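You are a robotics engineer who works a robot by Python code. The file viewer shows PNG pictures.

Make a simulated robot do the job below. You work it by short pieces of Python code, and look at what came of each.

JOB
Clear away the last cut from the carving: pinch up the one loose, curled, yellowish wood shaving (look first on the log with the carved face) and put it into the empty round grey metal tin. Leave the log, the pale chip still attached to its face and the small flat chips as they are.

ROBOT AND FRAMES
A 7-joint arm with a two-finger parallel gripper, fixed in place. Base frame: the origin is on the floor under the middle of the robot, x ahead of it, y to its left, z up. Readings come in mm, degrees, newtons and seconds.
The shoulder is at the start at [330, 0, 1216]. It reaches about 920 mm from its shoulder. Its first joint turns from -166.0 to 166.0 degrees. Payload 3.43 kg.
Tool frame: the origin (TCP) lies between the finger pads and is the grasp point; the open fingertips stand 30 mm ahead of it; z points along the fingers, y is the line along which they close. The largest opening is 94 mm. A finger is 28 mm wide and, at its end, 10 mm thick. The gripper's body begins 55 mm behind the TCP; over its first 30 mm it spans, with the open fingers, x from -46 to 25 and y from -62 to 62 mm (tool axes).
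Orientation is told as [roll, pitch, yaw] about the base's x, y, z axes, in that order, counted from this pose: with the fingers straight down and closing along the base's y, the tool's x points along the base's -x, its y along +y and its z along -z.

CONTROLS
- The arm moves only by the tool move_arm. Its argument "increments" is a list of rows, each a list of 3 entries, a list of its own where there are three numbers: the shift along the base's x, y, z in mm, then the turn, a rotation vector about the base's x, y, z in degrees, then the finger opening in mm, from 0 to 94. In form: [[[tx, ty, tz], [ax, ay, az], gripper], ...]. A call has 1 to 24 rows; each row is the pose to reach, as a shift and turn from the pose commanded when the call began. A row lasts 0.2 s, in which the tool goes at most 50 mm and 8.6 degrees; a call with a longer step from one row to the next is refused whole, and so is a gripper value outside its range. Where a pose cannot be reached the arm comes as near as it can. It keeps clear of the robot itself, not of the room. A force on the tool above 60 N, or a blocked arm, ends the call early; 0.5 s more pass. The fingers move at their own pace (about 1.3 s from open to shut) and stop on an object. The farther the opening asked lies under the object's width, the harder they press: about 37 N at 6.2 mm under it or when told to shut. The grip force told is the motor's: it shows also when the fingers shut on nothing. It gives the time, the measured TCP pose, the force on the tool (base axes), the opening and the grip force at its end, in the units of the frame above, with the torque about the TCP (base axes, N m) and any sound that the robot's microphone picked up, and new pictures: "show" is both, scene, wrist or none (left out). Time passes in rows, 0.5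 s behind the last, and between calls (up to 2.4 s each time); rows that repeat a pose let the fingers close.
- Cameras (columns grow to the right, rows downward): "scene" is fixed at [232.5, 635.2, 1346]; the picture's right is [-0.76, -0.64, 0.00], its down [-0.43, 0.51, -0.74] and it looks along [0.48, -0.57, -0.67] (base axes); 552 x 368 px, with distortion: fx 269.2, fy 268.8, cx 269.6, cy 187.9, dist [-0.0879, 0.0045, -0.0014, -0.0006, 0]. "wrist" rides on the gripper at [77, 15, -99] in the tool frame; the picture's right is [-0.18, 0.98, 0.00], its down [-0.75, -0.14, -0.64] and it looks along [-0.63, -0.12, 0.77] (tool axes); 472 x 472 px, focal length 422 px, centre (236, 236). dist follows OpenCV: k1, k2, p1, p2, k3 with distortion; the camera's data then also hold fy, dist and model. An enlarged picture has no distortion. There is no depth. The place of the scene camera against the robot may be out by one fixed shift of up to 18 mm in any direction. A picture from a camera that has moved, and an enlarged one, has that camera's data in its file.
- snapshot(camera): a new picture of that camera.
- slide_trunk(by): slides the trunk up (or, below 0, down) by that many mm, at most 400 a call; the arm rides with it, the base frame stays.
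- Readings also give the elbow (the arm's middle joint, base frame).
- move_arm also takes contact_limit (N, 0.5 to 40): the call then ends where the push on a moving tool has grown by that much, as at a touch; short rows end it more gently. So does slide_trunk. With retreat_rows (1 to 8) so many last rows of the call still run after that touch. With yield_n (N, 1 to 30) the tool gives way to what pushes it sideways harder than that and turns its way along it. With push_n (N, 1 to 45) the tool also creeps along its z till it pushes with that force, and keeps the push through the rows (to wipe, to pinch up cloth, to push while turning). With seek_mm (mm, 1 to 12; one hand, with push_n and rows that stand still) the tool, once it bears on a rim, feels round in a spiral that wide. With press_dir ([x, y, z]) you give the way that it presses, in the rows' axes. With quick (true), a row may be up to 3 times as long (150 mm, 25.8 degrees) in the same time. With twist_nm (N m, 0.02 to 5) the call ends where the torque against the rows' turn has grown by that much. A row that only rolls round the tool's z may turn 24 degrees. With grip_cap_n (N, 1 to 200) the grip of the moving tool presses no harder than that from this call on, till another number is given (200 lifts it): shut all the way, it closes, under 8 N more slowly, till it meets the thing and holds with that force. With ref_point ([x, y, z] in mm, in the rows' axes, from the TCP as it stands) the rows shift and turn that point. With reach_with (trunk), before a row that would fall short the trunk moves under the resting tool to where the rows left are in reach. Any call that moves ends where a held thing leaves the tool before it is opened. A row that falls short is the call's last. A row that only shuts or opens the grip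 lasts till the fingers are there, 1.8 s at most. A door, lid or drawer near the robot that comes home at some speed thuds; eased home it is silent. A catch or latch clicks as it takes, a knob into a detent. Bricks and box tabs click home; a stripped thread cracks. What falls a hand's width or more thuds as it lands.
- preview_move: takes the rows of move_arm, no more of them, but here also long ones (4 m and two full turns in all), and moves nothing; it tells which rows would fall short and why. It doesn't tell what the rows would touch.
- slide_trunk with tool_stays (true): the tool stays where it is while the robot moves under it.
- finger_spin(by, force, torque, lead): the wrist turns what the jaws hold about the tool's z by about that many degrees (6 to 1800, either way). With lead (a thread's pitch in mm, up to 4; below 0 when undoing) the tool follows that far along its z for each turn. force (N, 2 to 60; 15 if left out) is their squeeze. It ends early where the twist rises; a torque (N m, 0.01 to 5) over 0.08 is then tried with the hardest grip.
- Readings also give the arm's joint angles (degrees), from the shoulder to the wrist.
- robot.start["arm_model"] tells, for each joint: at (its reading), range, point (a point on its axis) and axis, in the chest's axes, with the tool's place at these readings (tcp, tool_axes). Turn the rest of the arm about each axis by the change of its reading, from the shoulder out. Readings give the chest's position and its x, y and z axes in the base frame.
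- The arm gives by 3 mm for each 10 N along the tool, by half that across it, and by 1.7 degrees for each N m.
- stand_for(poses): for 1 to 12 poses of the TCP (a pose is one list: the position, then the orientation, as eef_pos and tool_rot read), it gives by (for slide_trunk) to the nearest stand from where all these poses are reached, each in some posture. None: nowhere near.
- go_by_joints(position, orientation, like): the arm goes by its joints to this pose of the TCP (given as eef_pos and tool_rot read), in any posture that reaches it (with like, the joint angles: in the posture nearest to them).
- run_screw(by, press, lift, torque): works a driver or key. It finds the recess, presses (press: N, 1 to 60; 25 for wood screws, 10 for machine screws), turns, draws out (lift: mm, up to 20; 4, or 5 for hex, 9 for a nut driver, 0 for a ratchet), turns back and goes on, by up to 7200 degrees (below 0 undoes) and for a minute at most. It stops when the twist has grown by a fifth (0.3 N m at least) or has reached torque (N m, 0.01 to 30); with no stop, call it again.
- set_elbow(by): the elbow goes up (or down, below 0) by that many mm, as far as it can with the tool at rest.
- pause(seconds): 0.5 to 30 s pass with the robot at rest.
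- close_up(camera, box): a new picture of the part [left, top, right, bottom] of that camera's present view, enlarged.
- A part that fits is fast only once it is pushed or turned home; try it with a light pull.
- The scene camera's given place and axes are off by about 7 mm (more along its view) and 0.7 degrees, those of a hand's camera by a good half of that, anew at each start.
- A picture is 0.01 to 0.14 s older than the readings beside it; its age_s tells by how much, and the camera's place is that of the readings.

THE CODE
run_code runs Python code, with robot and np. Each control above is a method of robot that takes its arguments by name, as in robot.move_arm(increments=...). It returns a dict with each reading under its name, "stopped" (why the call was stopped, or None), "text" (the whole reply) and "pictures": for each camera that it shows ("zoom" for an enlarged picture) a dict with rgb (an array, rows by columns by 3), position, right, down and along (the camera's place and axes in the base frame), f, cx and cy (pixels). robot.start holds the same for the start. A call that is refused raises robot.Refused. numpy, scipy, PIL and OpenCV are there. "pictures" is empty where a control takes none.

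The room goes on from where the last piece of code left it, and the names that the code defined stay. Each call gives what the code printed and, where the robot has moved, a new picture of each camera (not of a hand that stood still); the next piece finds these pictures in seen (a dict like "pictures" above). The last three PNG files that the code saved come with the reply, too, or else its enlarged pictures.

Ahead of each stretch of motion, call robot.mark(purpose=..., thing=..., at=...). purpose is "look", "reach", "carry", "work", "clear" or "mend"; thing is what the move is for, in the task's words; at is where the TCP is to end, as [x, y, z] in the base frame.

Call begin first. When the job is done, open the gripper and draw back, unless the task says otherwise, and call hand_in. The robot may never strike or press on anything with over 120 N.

Request:
begin()

```text
The code runs in /workdir/runs/start0.
time_s: 0.0
eef_pos: [434.8, 285.4, 1140.8]
tool_rot: [0.0, 0.0, 0.1]
wrist_force: [0.0, 0.0, 0.1]
moment: [0.02, 0.02, -0.01]
opening: 93.9
finger_force: 0.1
joint angles: [-125.6, 84.7, 62.7, 125.7, -102.2, -115.2, -1.6]
elbow: [142.3, 322.1, 1198.8]
trunk travel left (down, up): [-411.0, 199.0]
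chest position: [329.0, -0.2, 1215.8]
chest axes: [[1.0, 0.0004, -0.0001], [-0.0004, 1.0, -0.0001], [0.0001, 0.0001, 1.0]]
at 0 s; pictures: scene, wrist
```

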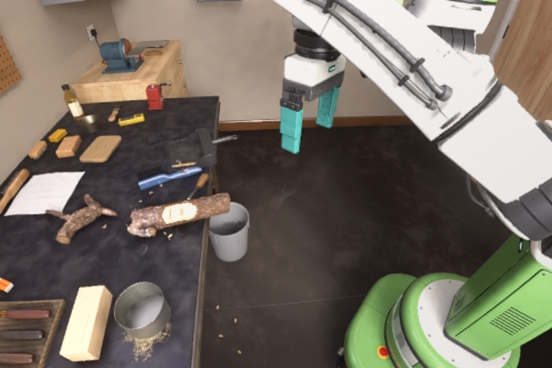

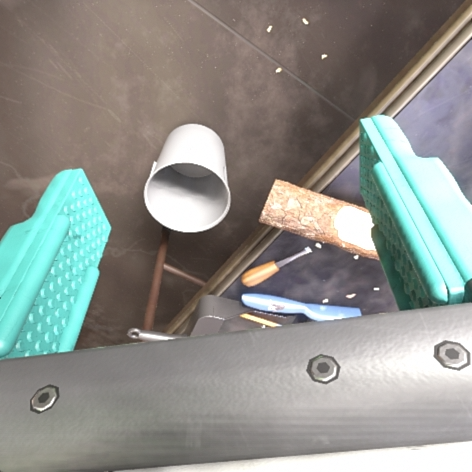

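```python
from PIL import Image
import cv2
print(robot.start.keys())
for k,v in robot.start['pictures'].items():
    print(k,{a:b for a,b in v.items() if a!='rgb'})
print(robot.start['arm_model'])
r=robot.close_up(camera='scene',box=[115,175,245,262]); z1=r['pictures']['zoom']; print(r['text'],{a:b for a,b in z1.items() if a!='rgb'},z1['rgb'].shape)
r=robot.close_up(camera='scene',box=[90,270,220,366]); z2=r['pictures']['zoom']
r=robot.close_up(camera='wrist',box=[240,150,400,310]); z3=r['pictures']['zoom']
```

```text
dict_keys(['stopped', 'text', 'time_s', 'eef_pos', 'tool_rot', 'wrist_force', 'moment', 'opening', 'finger_force', 'joint angles', 'elbow', 'trunk travel left (down, up)', 'chest position', 'chest axes', 'pictures', 'arm_model'])
scene {'position': array([ 232.5,  635.2, 1346. ]), 'right': array([-0.7645, -0.6446,  0.    ]), 'down': array([-0.434 ,  0.5147, -0.7394]), 'along': array([ 0.4766, -0.5653, -0.6732]), 'f': 269.2, 'cx': 269.6, 'cy': 187.9, 'fy': 268.8, 'dist': array([-0.0879,  0.0045, -0.0014, -0.0006,  0.    ]), 'model': 'radial', 'age_s': 0.029}
wrist {'position': array([ 357.3,  300.4, 1239.7]), 'right': array([ 1.823e-01,  9.832e-01, -1.000e-04]), 'down': array([ 0.7541, -0.1397,  0.6418]), 'along': array([ 0.631 , -0.117 , -0.7669]), 'f': 421.6, 'cx': 236.0, 'cy': 236.0, 'age_s': 0.051}
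{'at': [-125.62, 84.66, 62.7, 125.7, -102.18, -115.16, -1.56], 'range': [[-164.0, 164.0], [-66.0, 124.0], [-147.0, 147.0], [2.0, 147.0], [-164.0, 164.0], [-115.0, 115.0], [-172.0, 172.0]], 'point': [[-0.1, -0.2, 100.2], [-0.1, -0.2, 0.2], [-64.6, 89.9, -10.1], [-189.0, 320.8, -17.1], [-96.2, 355.1, 34.8], [104.5, 285.1, 129.9], [104.5, 285.1, 59.9]], 'axis': [[0.0001, 0.0001, -1.0], [0.8129, 0.5824, 0.0001], [-0.5798, 0.8094, -0.0929], [0.421, 0.2, -0.8847], [0.9048, -0.0239, 0.4252], [-0.0263, -0.9997, -0.0001], [0.0, 0.0001, -1.0]], 'slides': [False, False, False, False, False, False, False], 'tcp': [104.5, 285.2, -75.1], 'tool_axes': [[-1.0, -0.0008, 0.0], [-0.0008, 1.0, 0.0001], [0.0, 0.0001, -1.0]]}
4.06 times; it has an f, cx and cy of its own {'position': array([ 232.5,  635.2, 1346. ]), 'right': array([-0.7645, -0.6446,  0.    ]), 'down': array([-0.434 ,  0.5147, -0.7394]), 'along': array([ 0.4766, -0.5653, -0.6732]), 'f': 1092.4, 'cx': 651.7, 'cy': 56.0, 'age_s': 0.029} (372, 552, 3)
at 0 s; pictures: 002_zoom.png, 003_zoom.png, 004_zoom.png
```

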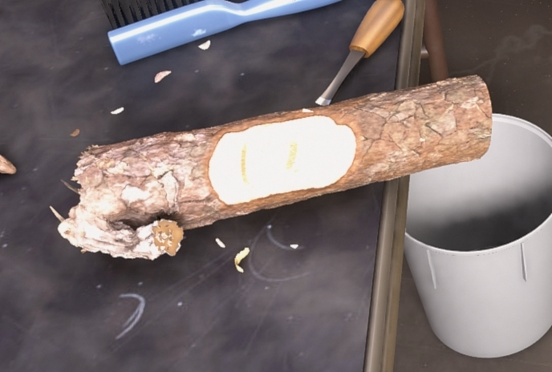

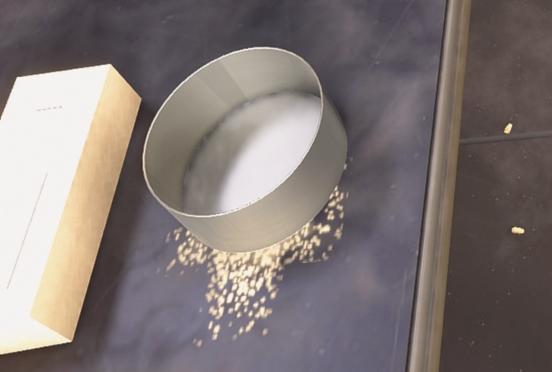

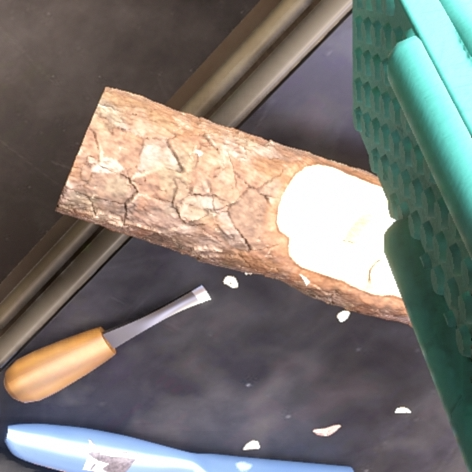

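```python
r=robot.close_up(camera='scene',box=[155,196,205,229]); z4=r['pictures']['zoom']
r=robot.close_up(camera='scene',box=[150,222,192,250]); z5=r['pictures']['zoom']
r=robot.close_up(camera='wrist',box=[320,190,390,260]); z6=r['pictures']['zoom']
```

```text
at 0 s; pictures: 005_zoom.png, 006_zoom.png, 007_zoom.png
```

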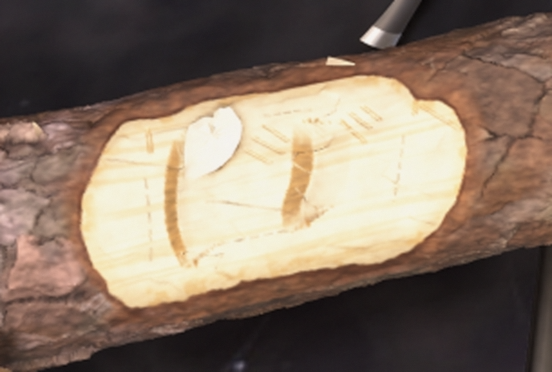

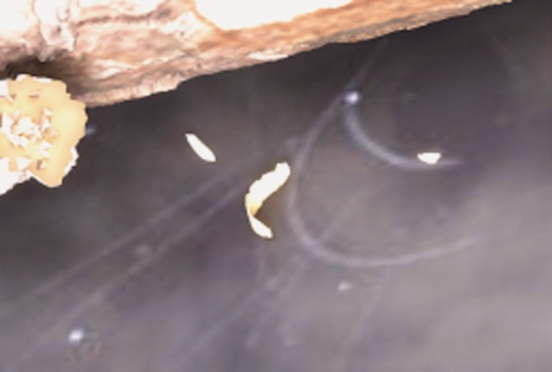

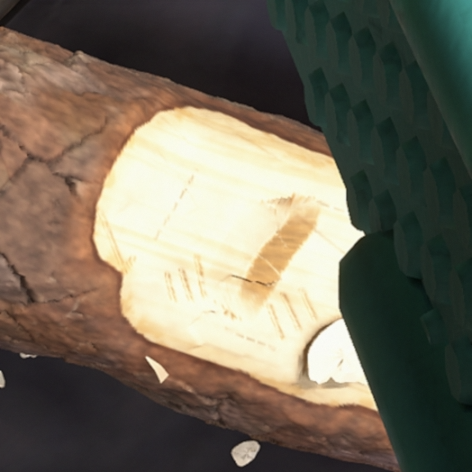

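```python
r=robot.close_up(camera='scene',box=[150,130,240,190]); z7=r['pictures']['zoom']
r=robot.close_up(camera='scene',box=[160,229,181,243]); z8=r['pictures']['zoom']
r=robot.close_up(camera='scene',box=[0,130,180,300]); z9=r['pictures']['zoom']
for z in (z4,z5,z6,z7,z8): print({a:b for a,b in z.items() if a in('f','cx','cy')})
```

```text
{'f': 2866.6, 'cx': 1243.0, 'cy': -81.3}
{'f': 3370.9, 'cx': 1531.9, 'cy': -429.2}
{'f': 2842.7, 'cx': -566.4, 'cy': 310.2}
{'f': 1605.5, 'cx': 728.4, 'cy': 355.6}
{'f': 3386.6, 'cx': 1541.6, 'cy': -430.8}
at 0 s; pictures: 008_zoom.png, 009_zoom.png, 010_zoom.png
```

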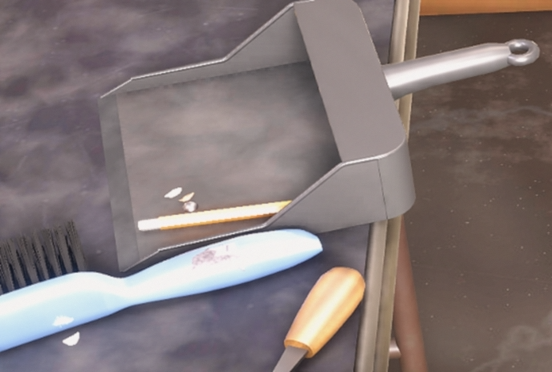

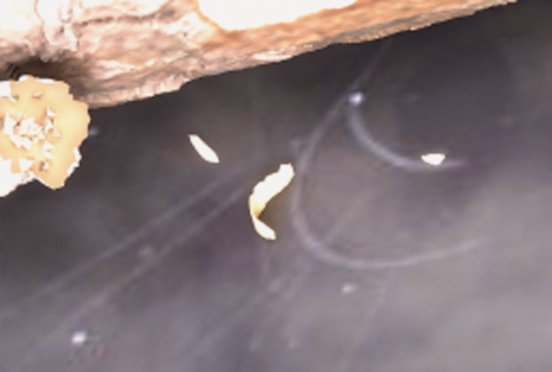

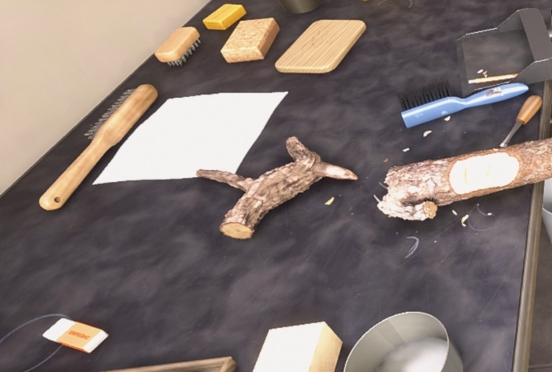

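```python
r=robot.close_up(camera='scene',box=[85,212,127,240]); z10=r['pictures']['zoom']
def ray(p,u,v):
    if 'dist' in p and p['dist'] is not None:
        K=np.array([[p['f'],0,p['cx']],[0,p['fy'],p['cy']],[0,0,1]])
        x,y=cv2.undistortPoints(np.array([[[u,v]]],float),K,np.array(p['dist']))[0,0]
    else:
        x=(u-p['cx'])/p['f']; y=(v-p['cy'])/p['f']
    d=p['along']+x*p['right']+y*p['down']
    return np.array(p['position'],float),d/np.linalg.norm(d)
def tri(*rs):
    A=np.zeros((3,3));b=np.zeros(3)
    for o,d in rs:
        M=np.eye(3)-np.outer(d,d);A+=M;b+=M@o
    X=np.linalg.solve(A,b)
    return X.round(1),[round(float(np.linalg.norm(np.cross(X-o,d))),1) for o,d in rs]
def onz(p,u,v,z):
    o,d=ray(p,u,v); return (o+d*(z-o[2])/d[2]).round(1)
def proj(p,X):
    d=np.array(X,float)-p['position']; z=d@p['along']
    return np.array([p['cx']+p['f']*(d@p['right'])/z,p['cy']+p['f']*(d@p['down'])/z])
print('chisel tip',tri(ray(z1,322,102),ray(z3,203,294)))
print('chisel ferrule',tri(ray(z1,357,53),ray(z3,107,340)))
print('chip',tri(ray(z1,162,76),ray(z3,327,431)))
print('chip',tri(ray(z1,117,111),ray(z3,403,410)))
print('chip',tri(ray(z1,205,45),ray(z3,252,445)))
print('log chip',tri(ray(z4,340,62),ray(z6,157,369)))
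print('face mark',tri(ray(z4,298,180),ray(z6,280,250)))
```

```text
chisel tip (array([825.6, 333.4, 735.5]), [3.0, 3.0])
chisel ferrule (array([852.9, 277.5, 733.1]), [3.0, 3.0])
chip (array([949.9, 398.6, 735.3]), [2.6, 2.6])
chip (array([940.6, 443.3, 735. ]), [3.2, 3.2])
chip (array([957.8, 353.8, 733.2]), [3.3, 3.3])
log chip (array([764.7, 376.9, 799.7]), [2.1, 2.1])
face mark (array([749.2, 404.7, 786.8]), [2.7, 2.7])
at 0 s; pictures: 011_zoom.png
```

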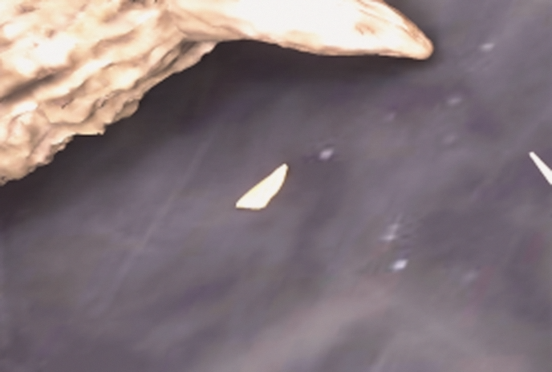

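```python
for zt in (720,735,750):
    print(zt,'shaving',[onz(z5,u,v,zt+3) for u,v in [(285,168),(252,205),(268,235)]])
zt=735
print('chips',onz(z5,200,147,zt),onz(z5,430,158,zt))
print('log end',onz(z1,485,115,770),onz(z1,80,180,770),'stub',onz(z1,168,236,780),onz(z1,70,235,780))
print('log edge',onz(z1,240,215,755),onz(z1,400,177,755))
print('tin base',[onz(z2,u,v,zt) for u,v in [(245,252),(346,150),(290,92),(185,185)]])
for h in (790,800,810,820):
    P=np.array([onz(z2,u,v,h) for u,v in [(143,160),(200,216),(270,192),(322,110),(262,47),(190,76)]])
    A=np.c_[2*P[:,:2],np.ones(len(P))]; s=np.linalg.lstsq(A,(P[:,:2]**2).sum(1),rcond=None)[0]
    print(h,s[:2],np.sqrt(s[2]+s[0]**2+s[1]**2))
print('table edge',onz(z1,366,360,zt),onz(z1,402,20,zt),onz(z2,410,360,zt))
print(robot.stand_for(poses=[[[730,470,770],[0,0,0]],[[600,640,850],[0,0,0]]]))
```

```text
720 shaving [array([761.2, 452.6, 723. ]), array([758. , 463.6, 723. ]), array([748.1, 466.2, 723. ])]
735 shaving [array([748.5, 457. , 738. ]), array([745.4, 467.8, 738. ]), array([735.7, 470.2, 738. ])]
750 shaving [array([735.8, 461.4, 753. ]), array([732.7, 471.9, 753. ]), array([723.3, 474.3, 753. ])]
chips [770.8 465.1 735. ] [728.4 433.4 735. ]
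log end [692.7 280.5 770. ] [862.  506.2 770. ] stub [761.9 496.3 780. ] [811.5 537.1 780. ]
log edge [763.5 447.9 755. ] [705.8 353.6 755. ]
tin base [array([560.3, 667.6, 735. ]), array([565.3, 591.3, 735. ]), array([629.7, 593.6, 735. ]), array([626.6, 672.1, 735. ])]
790 [600.93144182 631.30239202] 52.255679528651804
800 [594.30370481 631.38060763] 51.29973423786706
810 [587.70051594 631.41535628] 50.373589469501795
820 [581.05739123 631.52830971] 49.42603016357278
table edge [618.8 459.  735. ] [859.3 225.6 735. ] [436.4 636.1 735. ]
Traceback (most recent call last):
  File "code5", line 14, in <module>
    print(robot.stand_for(poses=[[[730,470,770],[0,0,0]],[[600,640,850],[0,0,0]]]))
          ~~~~~~~~~~~~~~~^^^^^^^^^^^^^^^^^^^^^^^^^^^^^^^^^^^^^^^^^^^^^^^^^^^^^^^^^
Refused: a pose must be a list of 6 entries
at 0 s; pictures: none, as the robot has not moved
```

```python
from scipy.spatial.transform import Rotation as Rot
print(robot.stand_for(poses=[[742,465,765,0,0,-45],[595,631,830,0,0,-45],[735,472,870,0,0,-45]])['text'])
def rows_line(d,rv,g0,g1,n):
    out=[]
    for i in range(1,n+1):
        t=i/n; s=3*t*t-2*t**3
        out.append([list(map(float,np.array(d)*s)),list(map(float,np.array(rv)*s)),float(g1)])
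    return out
cur=np.array(robot.start['eef_pos'])
tgt=np.array([730,475,860.])
rows=rows_line(tgt-cur,[0,0,-45],94,40,15)
print(robot.preview_move(increments=rows)['text'])
```

```text
by: None
every row is in reach
at 0 s; pictures: scene, wrist
```

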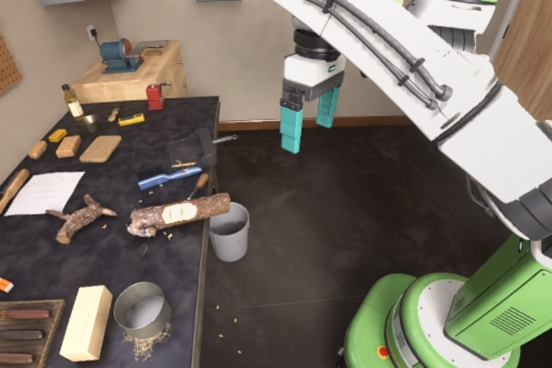

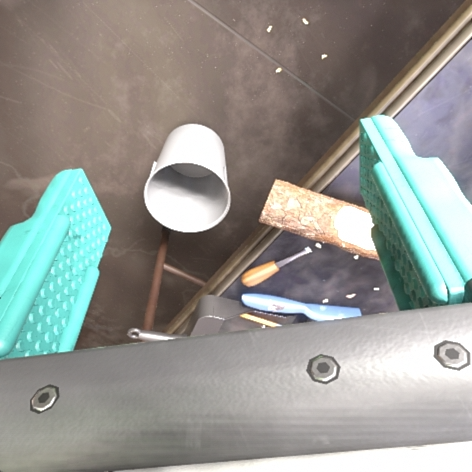

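```python
for p in [[742,465,765,0,0,-45],[595,631,830,0,0,-45],[735,472,870,0,0,-45],[595,631,830,0,0,0],[595,631,790,0,0,-20],[742,465,765,0,0,0]]:
    print(p,robot.stand_for(poses=[p]))
rows=[[list(np.array(p)-cur),[0,0,-45],40] for p in ([730,475,860],[742,465,765],[735,472,870],[595,631,870],[595,631,800])]
rows=[[[float(a) for a in r[0]],r[1],r[2]] for r in rows]
print(robot.preview_move(increments=rows))
```

```text
[742, 465, 765, 0, 0, -45] {'stopped': None, 'text': 'by: -200.0', 'by': -200.0, 'pictures': {}}
[595, 631, 830, 0, 0, -45] {'stopped': None, 'text': 'by: None', 'by': None, 'pictures': {}}
[735, 472, 870, 0, 0, -45] {'stopped': None, 'text': 'by: -100.0', 'by': -100.0, 'pictures': {}}
[595, 631, 830, 0, 0, 0] {'stopped': None, 'text': 'by: None', 'by': None, 'pictures': {}}
[595, 631, 790, 0, 0, -20] {'stopped': None, 'text': 'by: None', 'by': None, 'pictures': {}}
[742, 465, 765, 0, 0, 0] {'stopped': None, 'text': 'by: -200.0', 'by': -200.0, 'pictures': {}}
{'stopped': None, 'text': 'would fall short: row 5 (row 5: joint 4 at its end (1 is at the shoulder); short by 35.0 mm and 0.0 degrees; another posture of the arm reaches the last pose; with reach_with the robot looks for a place from which the rows are in reach)', 'would fall short': 'row 5 (row 5: joint 4 at its end (1 is at the shoulder); short by 35.0 mm and 0.0 degrees; another posture of the arm reaches the last pose; with reach_with the robot looks for a place from which the rows are in reach)', 'pictures': {}}
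at 0 s; pictures: scene, wrist
```

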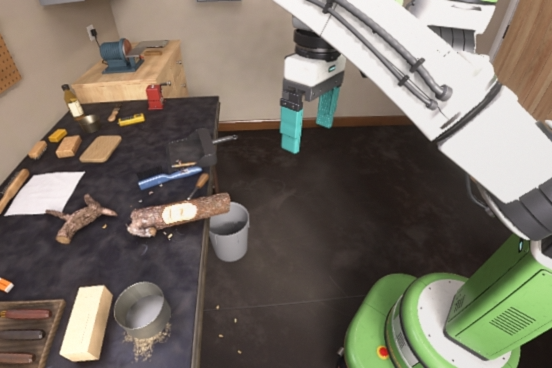

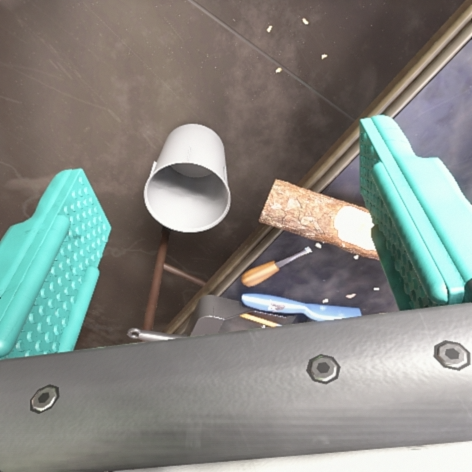

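```python
robot.mark(purpose='reach',thing='loose curled wood shaving',at=[728,477,865])
r=robot.slide_trunk(by=-200); print(r['text'])
cur=np.array(r['eef_pos'])
rows=[[[float(a) for a in (np.array(p)-cur)],[0,0,-45],40] for p in ([728,477,865],[742,465,765],[735,472,870],[595,631,870],[595,631,800])]
print(robot.preview_move(increments=rows)['text'])
```

```text
time_s: 3.1
eef_pos: [434.4, 285.0, 941.7]
tool_rot: [0.0, 0.0, 0.1]
wrist_force: [-0.7, 0.1, 0.0]
moment: [0.06, -0.01, -0.02]
opening: 93.9
finger_force: 0.1
joint angles: [-125.6, 84.3, 62.9, 125.8, -101.8, -115.2, -1.5]
elbow: [140.7, 321.4, 1001.7]
trunk travel left (down, up): [-211.0, 399.0]
chest position: [330.5, -0.2, 1018.8]
chest axes: [[1.0, 0.0, -0.0001], [0.0, 1.0, -0.0001], [0.0001, 0.0001, 1.0]]
would fall short: row 1, 4 (row 1: the arm would meet the robot's body; short by 91.0 mm and 12.0 degrees; another posture of the arm reaches the last pose; with reach_with the robot looks for a place from which the rows are in reach)
at 3 s; pictures: scene, wrist
```

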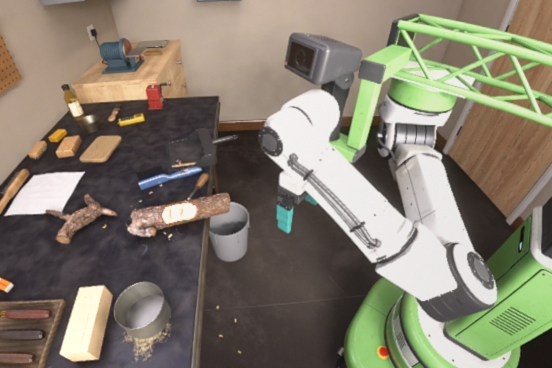

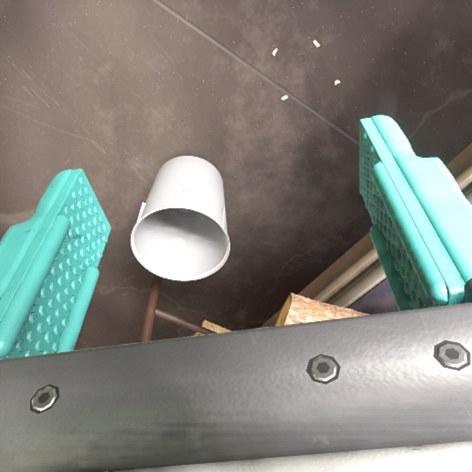

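```python
def prev(pts,cur=cur):
    rows=[[[float(a) for a in (np.array(p[:3])-cur)],list(map(float,p[3:6])),40] for p in pts]
    return robot.preview_move(increments=rows)['text']
rows=rows_line(np.array([728,477,865])-cur,[0,0,-45],94,40,13)
print(robot.preview_move(increments=rows)['text'])
for yaw in (0,-20,-45):
  for z in (900,865,820,765):
    print(yaw,z,prev([[728,477,z,0,0,yaw]]))
print(prev([[520,480,900,0,0,-20],[728,477,865,0,0,-45]]))
print(prev([[520,400,860,0,0,-20],[728,477,865,0,0,-45]]))
```

```text
would fall short: row 9 (row 9: the arm would meet the robot's body; short by 13.0 mm and 2.0 degrees; another posture of the arm reaches the last pose; with reach_with the robot looks for a place from which the rows are in reach)
0 900 would fall short: row 1 (row 1: the arm would meet the robot's body; short by 106.0 mm and 0.0 degrees; another posture of the arm reaches the last pose; with reach_with the robot looks for a place from which the rows are in reach)
0 865 would fall short: row 1 (row 1: the arm would meet the robot's body; short by 88.0 mm and 0.0 degrees; another posture of the arm reaches the last pose; with reach_with the robot looks for a place from which the rows are in reach)
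0 820 every row is in reach
0 765 every row is in reach
-20 900 would fall short: row 1 (row 1: the arm would meet the robot's body; short by 106.0 mm and 6.0 degrees; another posture of the arm reaches the last pose; with reach_with the robot looks for a place from which the rows are in reach)
-20 865 would fall short: row 1 (row 1: the arm would meet the robot's body; short by 88.0 mm and 4.0 degrees; another posture of the arm reaches the last pose; with reach_with the robot looks for a place from which the rows are in reach)
-20 820 every row is in reach
-20 765 every row is in reach
-45 900 would fall short: row 1 (row 1: the arm would meet the robot's body; short by 107.0 mm and 13.0 degrees; another posture of the arm reaches the last pose; with reach_with the robot looks for a place from which the rows are in reach)
-45 865 would fall short: row 1 (row 1: the arm would meet the robot's body; short by 91.0 mm and 12.0 degrees; another posture of the arm reaches the last pose; with reach_with the robot looks for a place from which the rows are in reach)
-45 820 every row is in reach
-45 765 every row is in reach
would fall short: row 2 (row 2: the arm would meet the robot's body; short by 85.0 mm and 10.0 degrees; another posture of the arm reaches the last pose; with reach_with the robot looks for a place from which the rows are in reach)
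would fall short: row 2 (row 2: the arm would meet the robot's body; short by 67.0 mm and 8.0 degrees; another posture of the arm reaches the last pose; with reach_with the robot looks for a place from which the rows are in reach)
at 3 s; pictures: scene, wrist
```

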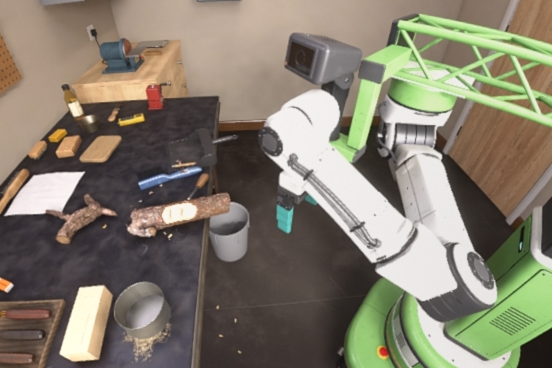

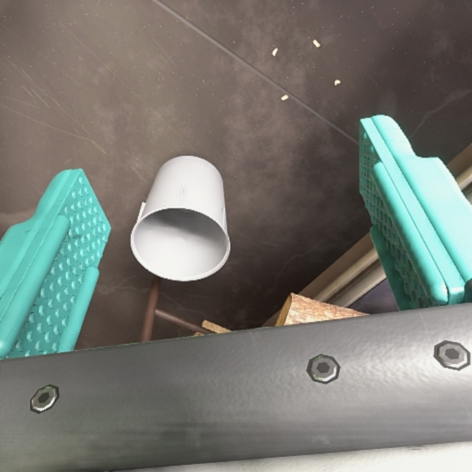

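```python
for z in (850,840,830,820):
    rows=rows_line(np.array([725,480,z])-cur,[0,0,-45],94,40,13)
    print(z,robot.preview_move(increments=rows)['text'])
for z in (850,870):
  for yaw in (-45,0,-20):
    print(z,yaw,prev([[728,477,820,0,0,-45],[742,465,765,0,0,-45],[735,472,820,0,0,-45],[660,560,z,0,0,yaw],[595,631,z,0,0,yaw],[595,631,800,0,0,yaw],[595,631,880,0,0,yaw]]))
```

```text
850 would fall short: row 10 (row 10: the arm would meet the robot's body; short by 31.0 mm and 4.0 degrees; another posture of the arm reaches the last pose; with reach_with the robot looks for a place from which the rows are in reach)
840 every row is in reach
830 every row is in reach
820 every row is in reach
850 -45 would fall short: row 5, 7 (row 5: the arm would meet the robot's body; short by 60.0 mm and 0.0 degrees; the last pose is in reach with the trunk moved by 50.0 mm; with reach_with the robot looks for a place from which the rows are in reach)
850 0 would fall short: row 5, 7 (row 5: the arm would meet the robot's body; short by 60.0 mm and 0.0 degrees; another posture of the arm reaches the last pose; with reach_with the robot looks for a place from which the rows are in reach)
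850 -20 would fall short: row 5, 7 (row 5: the arm would meet the robot's body; short by 60.0 mm and 0.0 degrees; the last pose is in reach with the trunk moved by 50.0 mm; with reach_with the robot looks for a place from which the rows are in reach)
870 -45 would fall short: row 4, 5, 7 (row 4: the arm would meet the robot's body; short by 10.0 mm and 0.0 degrees; the last pose is in reach with the trunk moved by 50.0 mm; with reach_with the robot looks for a place from which the rows are in reach)
870 0 would fall short: row 5, 7 (row 5: the arm would meet the robot's body; short by 71.0 mm and 0.0 degrees; another posture of the arm reaches the last pose; with reach_with the robot looks for a place from which the rows are in reach)
870 -20 would fall short: row 4, 5, 7 (row 4: the arm would meet the robot's body; short by 21.0 mm and 4.0 degrees; the last pose is in reach with the trunk moved by 50.0 mm; with reach_with the robot looks for a place from which the rows are in reach)
at 3 s; pictures: scene, wrist
```

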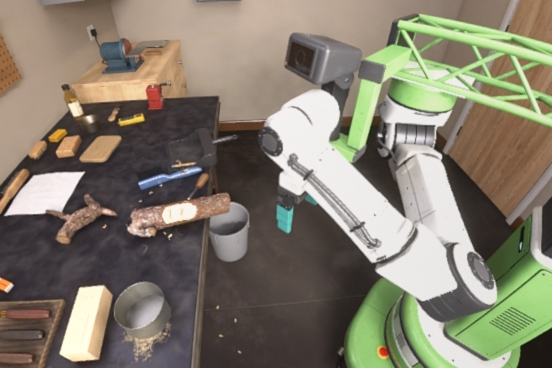

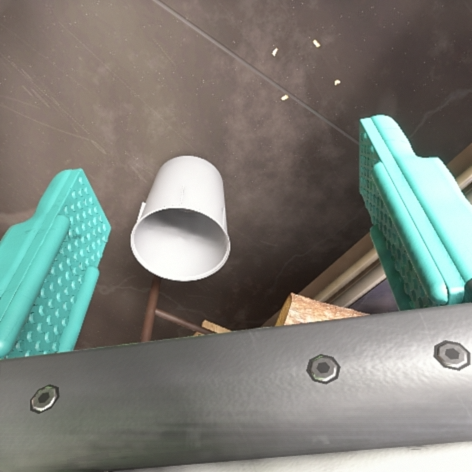

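```python
tgt=np.array([697,503,838.])
rows=rows_line(tgt-cur,[0,0,-45],94,44,13)
t=robot.preview_move(increments=rows)['text']; print(t)
if t.startswith('every'):
    robot.mark(purpose='reach',thing='loose curled wood shaving',at=list(map(float,tgt)))
    r=robot.move_arm(increments=rows,show='both'); print(r['text']); wA=r['pictures']['wrist']; sA=r['pictures']['scene']
```

```text
every row is in reach
time_s: 6.1
eef_pos: [696.9, 504.1, 836.9]
tool_rot: [0.0, 0.1, -44.7]
wrist_force: [0.0, 0.6, 0.9]
moment: [-0.01, -0.02, 0.02]
opening: 44.1
finger_force: 0.1
joint angles: [-83.6, 81.3, 66.9, 56.8, -69.5, -104.1, 75.9]
elbow: [404.0, 362.3, 974.9]
joints allow a turn about the tool's z of: [0.0, -250.0]
trunk travel left (down, up): [-211.0, 399.0]
chest position: [330.3, -0.1, 1016.8]
chest axes: [[1.0, 0.0, -0.0002], [0.0, 1.0, -0.0002], [0.0002, 0.0002, 1.0]]
at 6 s; pictures: scene, wrist
```

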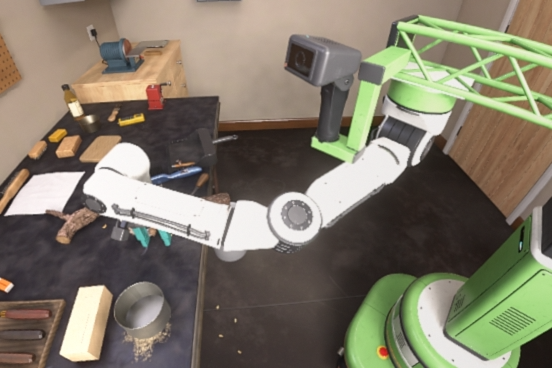

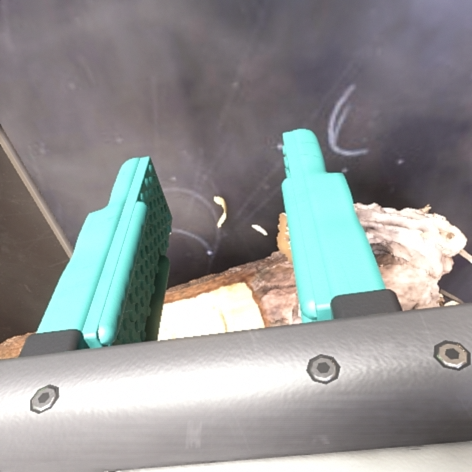

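```python
r=robot.close_up(camera='wrist',box=[185,175,265,255]); a1=r['pictures']['zoom']
r=robot.close_up(camera='wrist',box=[150,130,350,330]); a2=r['pictures']['zoom']
r=robot.close_up(camera='scene',box=[110,205,200,265]); a3=r['pictures']['zoom']
print({a:b for a,b in a1.items() if a!='rgb'})
```

```text
{'position': array([651.7, 569.2, 937.7]), 'right': array([ 8.228e-01,  5.684e-01, -7.000e-04]), 'down': array([ 0.4362, -0.6305,  0.6421]), 'along': array([ 0.3645, -0.5286, -0.7666]), 'f': 2487.4, 'cx': 300.9, 'cy': 359.9, 'age_s': 0.031}
at 6 s; pictures: 056_zoom.png, 057_zoom.png, 058_zoom.png
```

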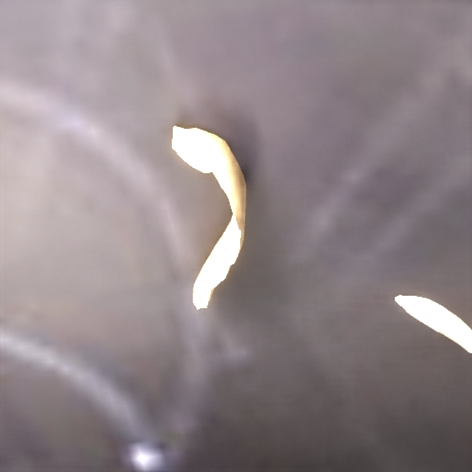

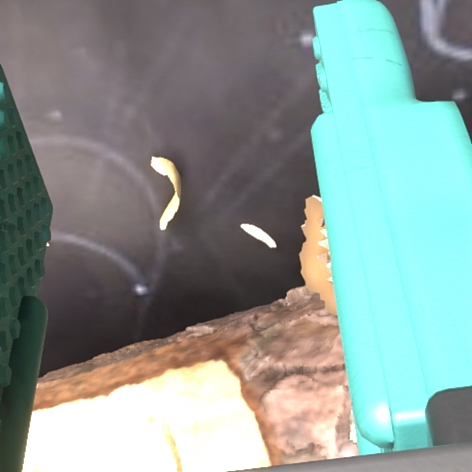

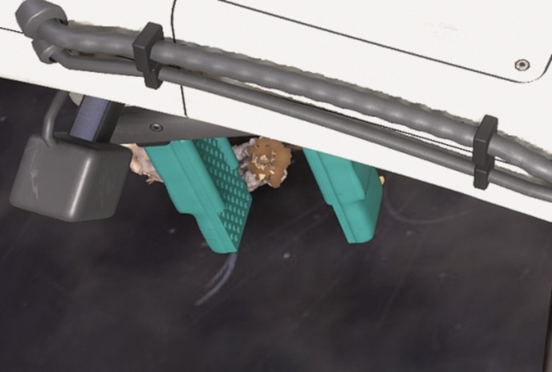

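```python
def toolR(rpy):
    return Rot.from_euler('xyz',rpy,degrees=True).as_matrix()@np.diag([-1,1,-1])
P0=np.array([696.9,504.1,836.9]);R0=toolR([0,0.1,-44.7])
for y in (-32,-22,22,32):
    for x in (-7,7):
        X=P0+R0@np.array([x,y,30]); print(x,y,proj(a3,X).round(),proj(wA,X).round())
print('end1',tri(ray(z5,285,165),ray(a1,200,307)))
print('end2',tri(ray(z5,271,237),ray(a1,175,128)))
print('mid',tri(ray(z5,250,210),ray(a1,238,218)))
print('dot',tri(ray(z5,353,97),ray(a1,147,457)))
print('chip',tri(ray(z5,214,160),ray(a2,241,226)),tri(ray(z5,187,134),ray(a2,276,246)))
print('dot2',tri(ray(z5,76,336),ray(a2,306,39)))
print('dot3',tri(ray(z5,344,287),ray(a2,54,115)))
print('arc',tri(ray(z1,118,337),ray(wA,353,86)),tri(ray(z1,122,296),ray(wA,366,152)))
print('stub',tri(ray(z1,168,236),ray(a2,322,250)))
print('spike',tri(ray(z1,50,207),ray(wA,472,260)))
print('face corner',tri(ray(z4,125,305),ray(a2,222,362)))
```

```text
-7 -32 [398. 191.] [157. 200.]
7 -32 [393. 217.] [145. 169.]
-7 -22 [375. 192.] [183. 196.]
7 -22 [369. 219.] [172. 164.]
-7 22 [270. 200.] [300. 178.]
7 22 [262. 227.] [296. 143.]
-7 32 [246. 202.] [328. 173.]
7 32 [238. 229.] [326. 138.]
end1 (array([711.5, 468.3, 786.5]), [3.3, 3.3])
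end2 (array([702.6, 478.7, 781.2]), [3.8, 3.8])
mid (array([708.2, 478.5, 786.6]), [4.6, 4.6])
dot (array([719.3, 447.7, 781.5]), [2.4, 2.4])
chip (array([723.6, 477.2, 786.6]), [3.1, 3.1]) (array([731.1, 478.1, 789.1]), [2.6, 2.6])
dot2 (array([710.6, 516.5, 782.4]), [5.1, 5.1])
dot3 (array([683.4, 475. , 778. ]), [4.3, 4.3])
arc (array([723.6, 550.9, 772.9]), [5.9, 5.9]) (array([737.9, 536.6, 788. ]), [5.6, 5.6])
stub (array([712.4, 508.7, 834.8]), [1.5, 1.5])
spike (array([729.9, 549.8, 877.9]), [6.0, 6.0])
face corner (array([726.2, 466.5, 815.1]), [1.3, 1.3])
at 6 s; pictures: none, as the robot has not moved
```

```python
r=robot.close_up(camera='wrist',box=[100,145,190,235]); f1=r['pictures']['zoom']
r=robot.close_up(camera='wrist',box=[260,115,350,205]); f2=r['pictures']['zoom']
r=robot.close_up(camera='scene',box=[128,220,178,253]); f3=r['pictures']['zoom']
```

```text
at 6 s; pictures: 059_zoom.png, 060_zoom.png, 061_zoom.png
```

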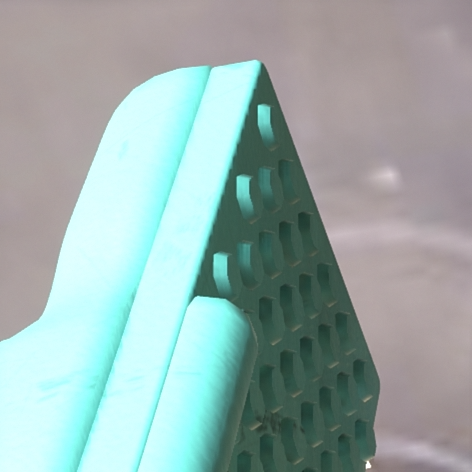

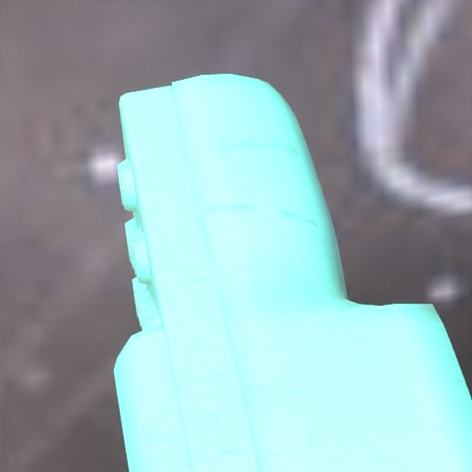

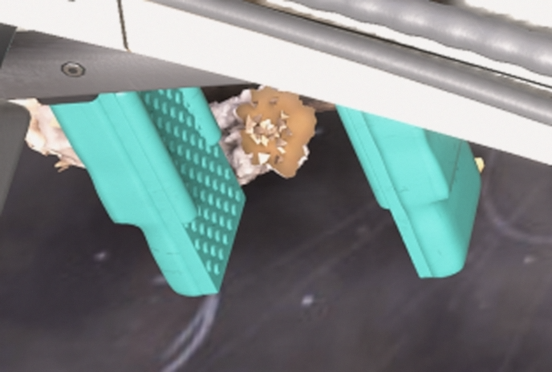

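```python
from scipy.optimize import least_squares
w0=robot.start['pictures']['wrist']; s0=robot.start['pictures']['scene']
Ps=np.array(robot.start['eef_pos']);Rs=toolR(robot.start['tool_rot'])
def corr(p,q):
    B=np.c_[p['right'],p['down'],p['along']]
    o=q[:6] if abs(p['position'][2]-1346)<0.01 else q[6:12]
    B2=B@Rot.from_rotvec(np.radians(o[3:])).as_matrix()
    d=dict(p); d['position']=p['position']+B@o[:3]; d['right'],d['down'],d['along']=B2.T
    return d
fing=[(f1,260,60,P0,R0,1,-1,22.05),(f1,380,390,P0,R0,-1,-1,22.05),(f2,120,94,P0,R0,1,1,22.05),
      (f3,218,294,P0,R0,1,1,22.05),(f3,246,197,P0,R0,-1,1,22.05),(f3,420,278,P0,R0,1,-1,22.05),
      (w0,81,168,Ps,Rs,1,-1,46.95),(w0,111,229,Ps,Rs,-1,-1,46.95),(w0,360,119,Ps,Rs,1,1,46.95)]
feats={ # name:(height over table or None, obs)
'c1':(1,[(z1,162,76),(z3,327,431)]),'c2':(1,[(z1,117,111),(z3,403,410)]),'c3':(1,[(z1,205,45),(z3,252,445)]),
'tip':(None,[(z1,322,102),(z3,203,294)]),'fer':(None,[(z1,357,53),(z3,107,340)]),'mark':(None,[(z4,298,180),(z6,280,250)]),
'dot':(0,[(z5,353,97),(a1,147,457)]),'dot2':(0,[(z5,76,336),(f2,108,163)]),'dot3':(0,[(z5,344,287),(f1,386,175)]),
'chipa':(1,[(z5,214,160),(a2,241,226)]),'chipb':(1,[(z5,187,134),(a2,276,246)]),
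'e1':(None,[(z5,285,165),(a1,200,307)]),'e2':(None,[(z5,271,237),(a1,175,128)])}
names=list(feats)
def angres(p,u,v,X):
    o,d=ray(p,u,v); e=(X-o)/np.linalg.norm(X-o)-d
    return np.array([e@p['right'],e@p['down']])
def solve():
    names=list(feats)
    def res(q):
        out=list(q[:3]/np.array([9,9,12]))+list(q[3:6]/0.5)+list(q[6:9]/3)+list(q[9:12]/0.3)
        out+=[(q[12]-0.7)/0.7,(q[13]-13.7)/0.5,(q[14]-30)/0.7]
        for p,u,v,P,R,sx,sy,h in fing:
            out+=list(angres(corr(p,q),u,v,P+R@np.array([sx*q[13],sy*(h+q[12]),q[14]]))/0.002)
        for i,n in enumerate(names):
            X=q[16+3*i:19+3*i]; h,obs=feats[n]
            if h is not None: out.append((X[2]-q[15]-h)/0.7)
            for p,u,v in obs: out+=list(angres(corr(p,q),u,v,X)/0.0015)
        return np.array(out)
    q0=np.r_[np.zeros(12),0.7,13.7,30,740,np.concatenate([onz(*feats[n][1][0],740) for n in names])]
    s=least_squares(res,q0); q=s.x; sd=np.sqrt(np.diag(np.linalg.inv(s.jac.T@s.jac)))
    print('cost',s.cost,q[:16].round(2),'sd table',sd[15].round(1))
    for i,n in enumerate(names): print(n,q[16+3*i:19+3*i].round(1),sd[16+3*i:19+3*i].round(1))
    return q
q=solve()
print('stub',tri(ray(corr(f3,q),288,178),ray(corr(a2,q),312,197)))
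for z in (750,770,790,810): print(z,onz(corr(f3,q),275,130,z),onz(corr(a2,q),305,250,z))
```

```text
cost 17.604617068374502 [ 2.1700e+00 -3.4500e+00  2.0700e+00 -2.0000e-02  4.3000e-01  2.0000e-01
  4.2300e+00 -3.4600e+00 -2.2000e+00 -4.5000e-01  4.0000e-02  2.3000e-01
  1.2700e+00  1.4150e+01  2.9970e+01  7.6096e+02] sd table 1.9
c1 [920.5 397.9 762. ] [2.9 2.  2. ]
c2 [911.3 440.6 761.9] [2.9 1.9 2. ]
c3 [925.4 355.3 761.9] [3.  2.1 2. ]
tip [801.1 336.1 762. ] [3.6 1.9 4. ]
fer [825.5 283.  761.2] [4.2 2.1 4.6]
mark [729.9 404.3 808.9] [2.8 1.5 3.3]
dot [732.8 433.2 761. ] [0.8 1.6 2. ]
dot2 [724.2 508.5 760.9] [0.8 0.9 2. ]
dot3 [691.7 465.  761. ] [0.5 1.2 2. ]
chipa [740.6 463.1 762. ] [0.9 1.3 2. ]
chipb [750.8 462.9 762. ] [1.  1.3 2. ]
e1 [724.9 455.  765.7] [1.2 1.9 2.9]
e2 [714.2 467.3 761.3] [1.1 1.7 2.9]
stub (array([729.4, 498.1, 796.9]), [0.3, 0.3])
750 [788.3 480.3 750. ] [764.2 458.2 750. ]
770 [769.7 485.3 770. ] [752.3 470.7 770. ]
790 [751.1 490.4 790. ] [740.4 483.2 790. ]
810 [732.5 495.4 810. ] [728.5 495.6 810. ]
at 6 s; pictures: none, as the robot has not moved
```

```python
T=lambda X:(R0.T@(np.array(X)-P0)).round(1)
print('stub unchanged?',onz(z5,57,186,797),onz(f3,288,178,797))
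def onplane(p,u,v,xt):
    o,d=ray(corr(p,q),u,v); o=R0.T@(o-P0); d=R0.T@d
    return (o+d*(xt-o[0])/d[0]).round(1)
print('right finger',[onplane(f2,u,v,13) for u,v in [(120,94),(265,82),(345,298),(432,305),(115,365)]],[onplane(wA,u,v,13) for u,v in [(385,288),(303,320),(398,296)]])
print('left finger',[onplane(wA,u,v,13) for u,v in [(88,214),(38,330),(22,335)]])
c=corr(a1,q)
for u,v in [(175,128),(173,147),(210,133),(245,185),(238,218),(243,240),(195,290),(200,307)]:
    X=onz(c,u,v,763.5); print(X,T(X))
print('stub')
for (u,v),(u2,v2) in [((288,178),(312,197)),((316,120),(301,260)),((300,92),(312,290))]:
    X,e=tri(ray(corr(f3,q),u,v),ray(corr(a2,q),u2,v2)); print(X,e,T(X))
print('face outline',[T(onz(corr(z4,q),u,v,808)) for u,v in [(125,305),(270,275),(420,232),(80,205),(130,118),(370,78)]])
print('face outline wrist',[T(onz(corr(a2,q),u,v,808)) for u,v in [(222,362),(120,385),(35,412)]])
print('log edge wrist',[T(onz(corr(a2,q),u,v,772)) for u,v in [(290,297),(170,337),(42,375)]])
print('pale chip',tri(ray(corr(z4,q),240,125),ray(corr(z6,q),308,360)))
r=robot.close_up(camera='wrist',box=[250,170,472,392]); a4=r['pictures']['zoom']
r=robot.close_up(camera='wrist',box=[240,195,320,275]); a5=r['pictures']['zoom']
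```

```text
stub unchanged? [729.7 506.6 797. ] [730.2 507.4 797. ]
right finger [array([13. , 22.9, 31.6]), array([13. , 32.1, 29.8]), array([13. , 32.9,  3.8]), array([13. , 37.2,  1.8]), array([13. , 20. ,  0.9])] [array([ 13. ,  37.4, -41.9]), array([ 13. ,  20. , -47.4]), array([ 13. ,  39.2, -44.3])]
left finger [array([ 13. , -39.1,   1.7]), array([ 13. , -39.1, -41.3]), array([ 13. , -42.6, -42.2])]
[713.4 468.7 763.5] [-36.8 -13.6  73.3]
[714.3 466.9 763.5] [-38.7 -14.2  73.3]
[716.2 469.9 763.5] [-37.9 -10.7  73.3]
[721.7 467.  763.5] [-43.9  -8.9  73.3]
[723.1 463.7 763.5] [-47.2 -10.3  73.3]
[724.8 461.9 763.5] [-49.6 -10.4  73.3]
[724.4 454.8 763.5] [-54.4 -15.7  73.3]
[725.9 453.4 763.5] [-56.4 -15.6  73.3]
stub
[729.4 498.1 796.9] [0.3, 0.3] [-27.4  18.6  40. ]
[737.7 484.7 797.7] [1.0, 1.0] [-42.7  14.9  39.1]
[739.4 485.1 806.3] [1.8, 1.8] [-43.6  16.4  30.5]
face outline [array([-57.3, -11.2,  28.8]), array([-63.6, -44.7,  28.8]), array([-74.4, -79.8,  28.8]), array([-91.6,   6.2,  28.7]), array([-121.2,   -0.6,   28.7]), array([-130.1,  -60.6,   28.7])]
face outline wrist [array([-54.8,  -2.6,  28.8]), array([-57.4, -23. ,  28.8]), array([-61.8, -41.4,  28.8])]
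log edge wrist [array([-74.6,  10.2,  64.8]), array([-82. , -19.2,  64.8]), array([-88.9, -52.7,  64.7])]
pale chip (array([747.4, 406.9, 820.8]), [0.9, 0.9])
at 6 s; pictures: 062_zoom.png, 063_zoom.png
```

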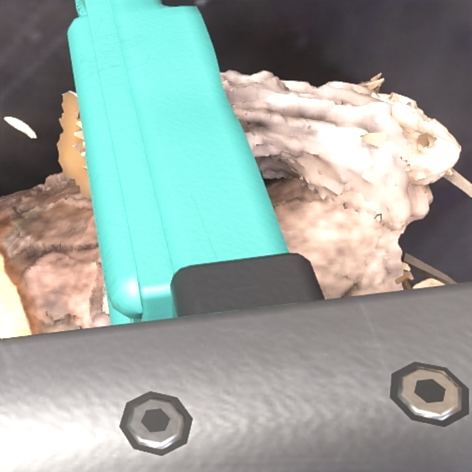

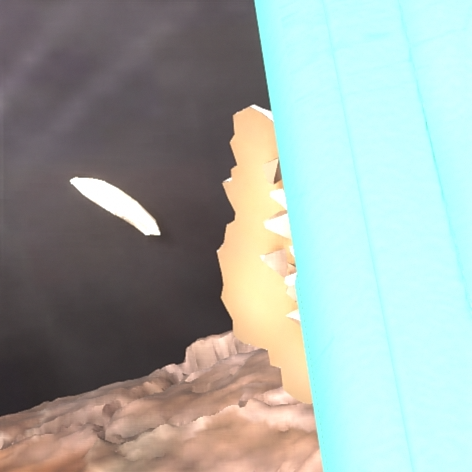

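```python
cmd=np.array([697,503,838.])
Rh=toolR([0,0,-44.8])
path=[(0,-1.5,0),(0,-4.5,0),(0,-8,0),(0,-11,0),(-1,-12.5,0),(-4,-13,0.5),(-11,-13,2),(-21,-13,4),(-29,-13,6),(-32,-13,7)]
rows=[[list(map(float,Rh@np.array(p))),[0,0,0],20] for p in path]
end=cmd+Rh@np.array(path[-1])
robot.mark(purpose='reach',thing='loose curled wood shaving',at=list(map(float,end)))
r=robot.move_arm(increments=rows,contact_limit=4,show='both'); print(r['text']); wB=r['pictures']['wrist']; rB=r
cmd=end
r=robot.close_up(camera='wrist',box=[165,120,265,220]); b1=r['pictures']['zoom']
r=robot.close_up(camera='wrist',box=[130,80,400,350]); b2=r['pictures']['zoom']
```

```text
time_s: 9.0
eef_pos: [711.3, 472.0, 828.6]
tool_rot: [0.1, 0.2, -44.7]
wrist_force: [0.0, 1.0, -0.1]
moment: [0.01, 0.02, 0.02]
opening: 20.3
finger_force: 0.0
joint angles: [-83.0, 79.4, 66.8, 62.6, -69.2, -105.0, 70.2]
elbow: [407.2, 362.5, 964.4]
joints allow a turn about the tool's z of: [50.0, -240.0]
trunk travel left (down, up): [-211.0, 399.0]
chest position: [330.4, -0.1, 1016.8]
chest axes: [[1.0, 0.0, -0.0002], [0.0, 1.0, -0.0002], [0.0002, 0.0002, 1.0]]
at 9 s; pictures: scene, wrist, 065_zoom.png, 066_zoom.png
```

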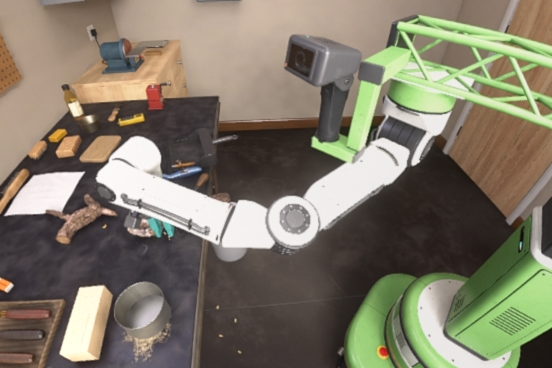

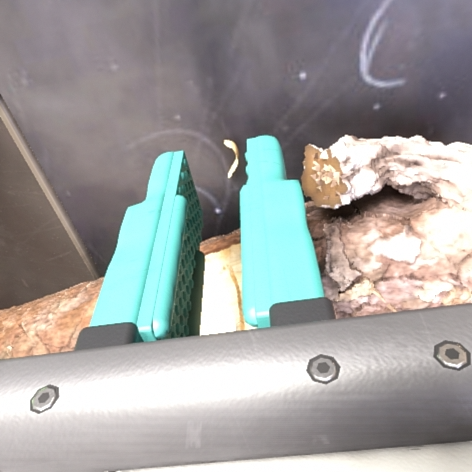

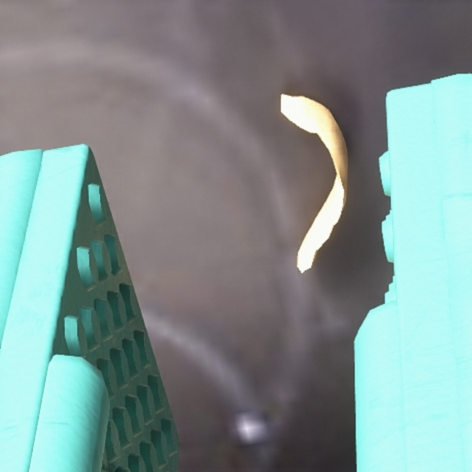

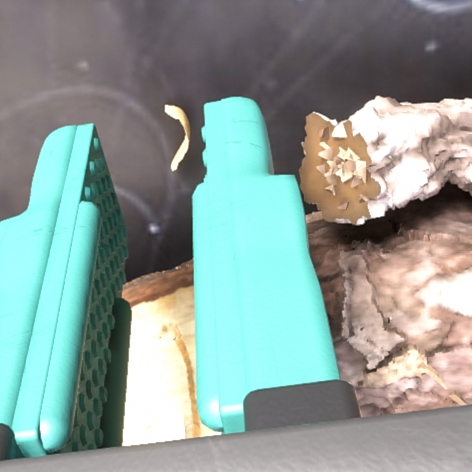

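```python
r=robot.close_up(camera='wrist',box=[285,135,365,215]); b3=r['pictures']['zoom']
r=robot.close_up(camera='scene',box=[133,212,183,245]); b4=r['pictures']['zoom']
P1=np.array(rB['eef_pos']);R1=toolR(rB['tool_rot'])
fing+= [(b1,87,144,P1,R1,1,-1,10.15),(b1,386,92,P1,R1,1,1,10.15)]
feats['dot'][1].append((b1,247,428)); feats['dot2'][1].append((wB,302.5,76)); feats['dot3'][1].append((b2,82,67))
feats['e1'][1].append((b1,302,271)); feats['e2'][1].append((b1,282,96))
feats['mid']=(None,[(a1,238,216),(b1,341,177)])
feats['stubA']=(None,[(a5,236,113),(b2,306,116)])
feats['stubB']=(None,[(a5,218,255),(b2,299,168)])
q=solve()
T1=lambda X:(R1.T@(np.array(X)-P1)).round(1)
for i,n in enumerate(feats): print(n,T1(q[16+3*i:19+3*i]))
for n in ('dot','dot2','dot3','e1','e2'):
    print(n,tri(*[ray(corr(p,q),u,v) for p,u,v in feats[n][1][1:]]))
```

```text
cost 34.37442997894478 [ 8.9000e-01 -3.7400e+00  4.1900e+00 -1.2000e-01  4.9000e-01  2.5000e-01
  4.2100e+00 -3.5000e+00 -1.5900e+00 -3.7000e-01  3.0000e-02  2.8000e-01
  1.0200e+00  1.3830e+01  2.9920e+01  7.5992e+02] sd table 1.5
c1 [920.1 397.6 760.9] [2.6 1.7 1.6]
c2 [911.1 440.3 760.9] [2.5 1.6 1.6]
c3 [925.  355.  760.9] [2.7 1.7 1.6]
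tip [801.2 335.9 760.6] [3.6 1.6 4. ]
fer [825.7 282.8 759.5] [4.2 1.8 4.5]
mark [730.  404.2 807.9] [2.7 1.3 3.2]
dot [732.6 433.2 760.1] [0.6 1.  1.6]
dot2 [724.4 507.9 759.8] [0.6 0.6 1.6]
dot3 [692.1 464.5 759.9] [0.4 0.8 1.6]
chipa [740.8 462.8 761. ] [0.8 1.  1.6]
chipb [751.  462.5 761. ] [0.8 1.  1.6]
e1 [724.5 455.7 766. ] [0.8 1.3 2.3]
e2 [714.  467.8 761.4] [0.7 1.1 2.2]
mid [720.9 467.3 768.3] [1.1 1.6 3. ]
stubA [728.1 497.7 797.9] [0.9 0.9 2.1]
stubB [731.9 490.1 803.3] [1.  1.  2.1]
c1 [-201.    93.9   67.1]
c2 [-164.5  117.9   67.3]
c3 [-234.4   67.1   67. ]
tip [-159.9  -33.6   67.4]
fer [-214.7  -54.1   68.2]
mark [-61.  -35.1  20.4]
dot [-42.7 -12.7  68.3]
dot2 [15.7 34.6 69. ]
dot3 [  8.1 -19.   68.7]
chipa [-27.7  14.1  67.6]
chipb [-35.1  21.1  67.5]
e1 [-21.   -2.5  62.5]
e2 [-5.1 -1.2 67.2]
mid [-10.4   3.3  60.3]
stubA [ 6.1 30.  30.8]
stubB [-2.  27.3 25.4]
dot (array([731. , 436. , 764.1]), [0.1, 0.1])
dot2 (array([725.2, 507.3, 757.6]), [0.1, 0.1])
dot3 (array([692.4, 463.4, 757.9]), [0.2, 0.2])
e1 (array([723.8, 456.8, 767.8]), [0.0, 0.0])
e2 (array([713.6, 468.4, 762.6]), [0.1, 0.1])
at 9 s; pictures: 068_zoom.png, 069_zoom.png
```

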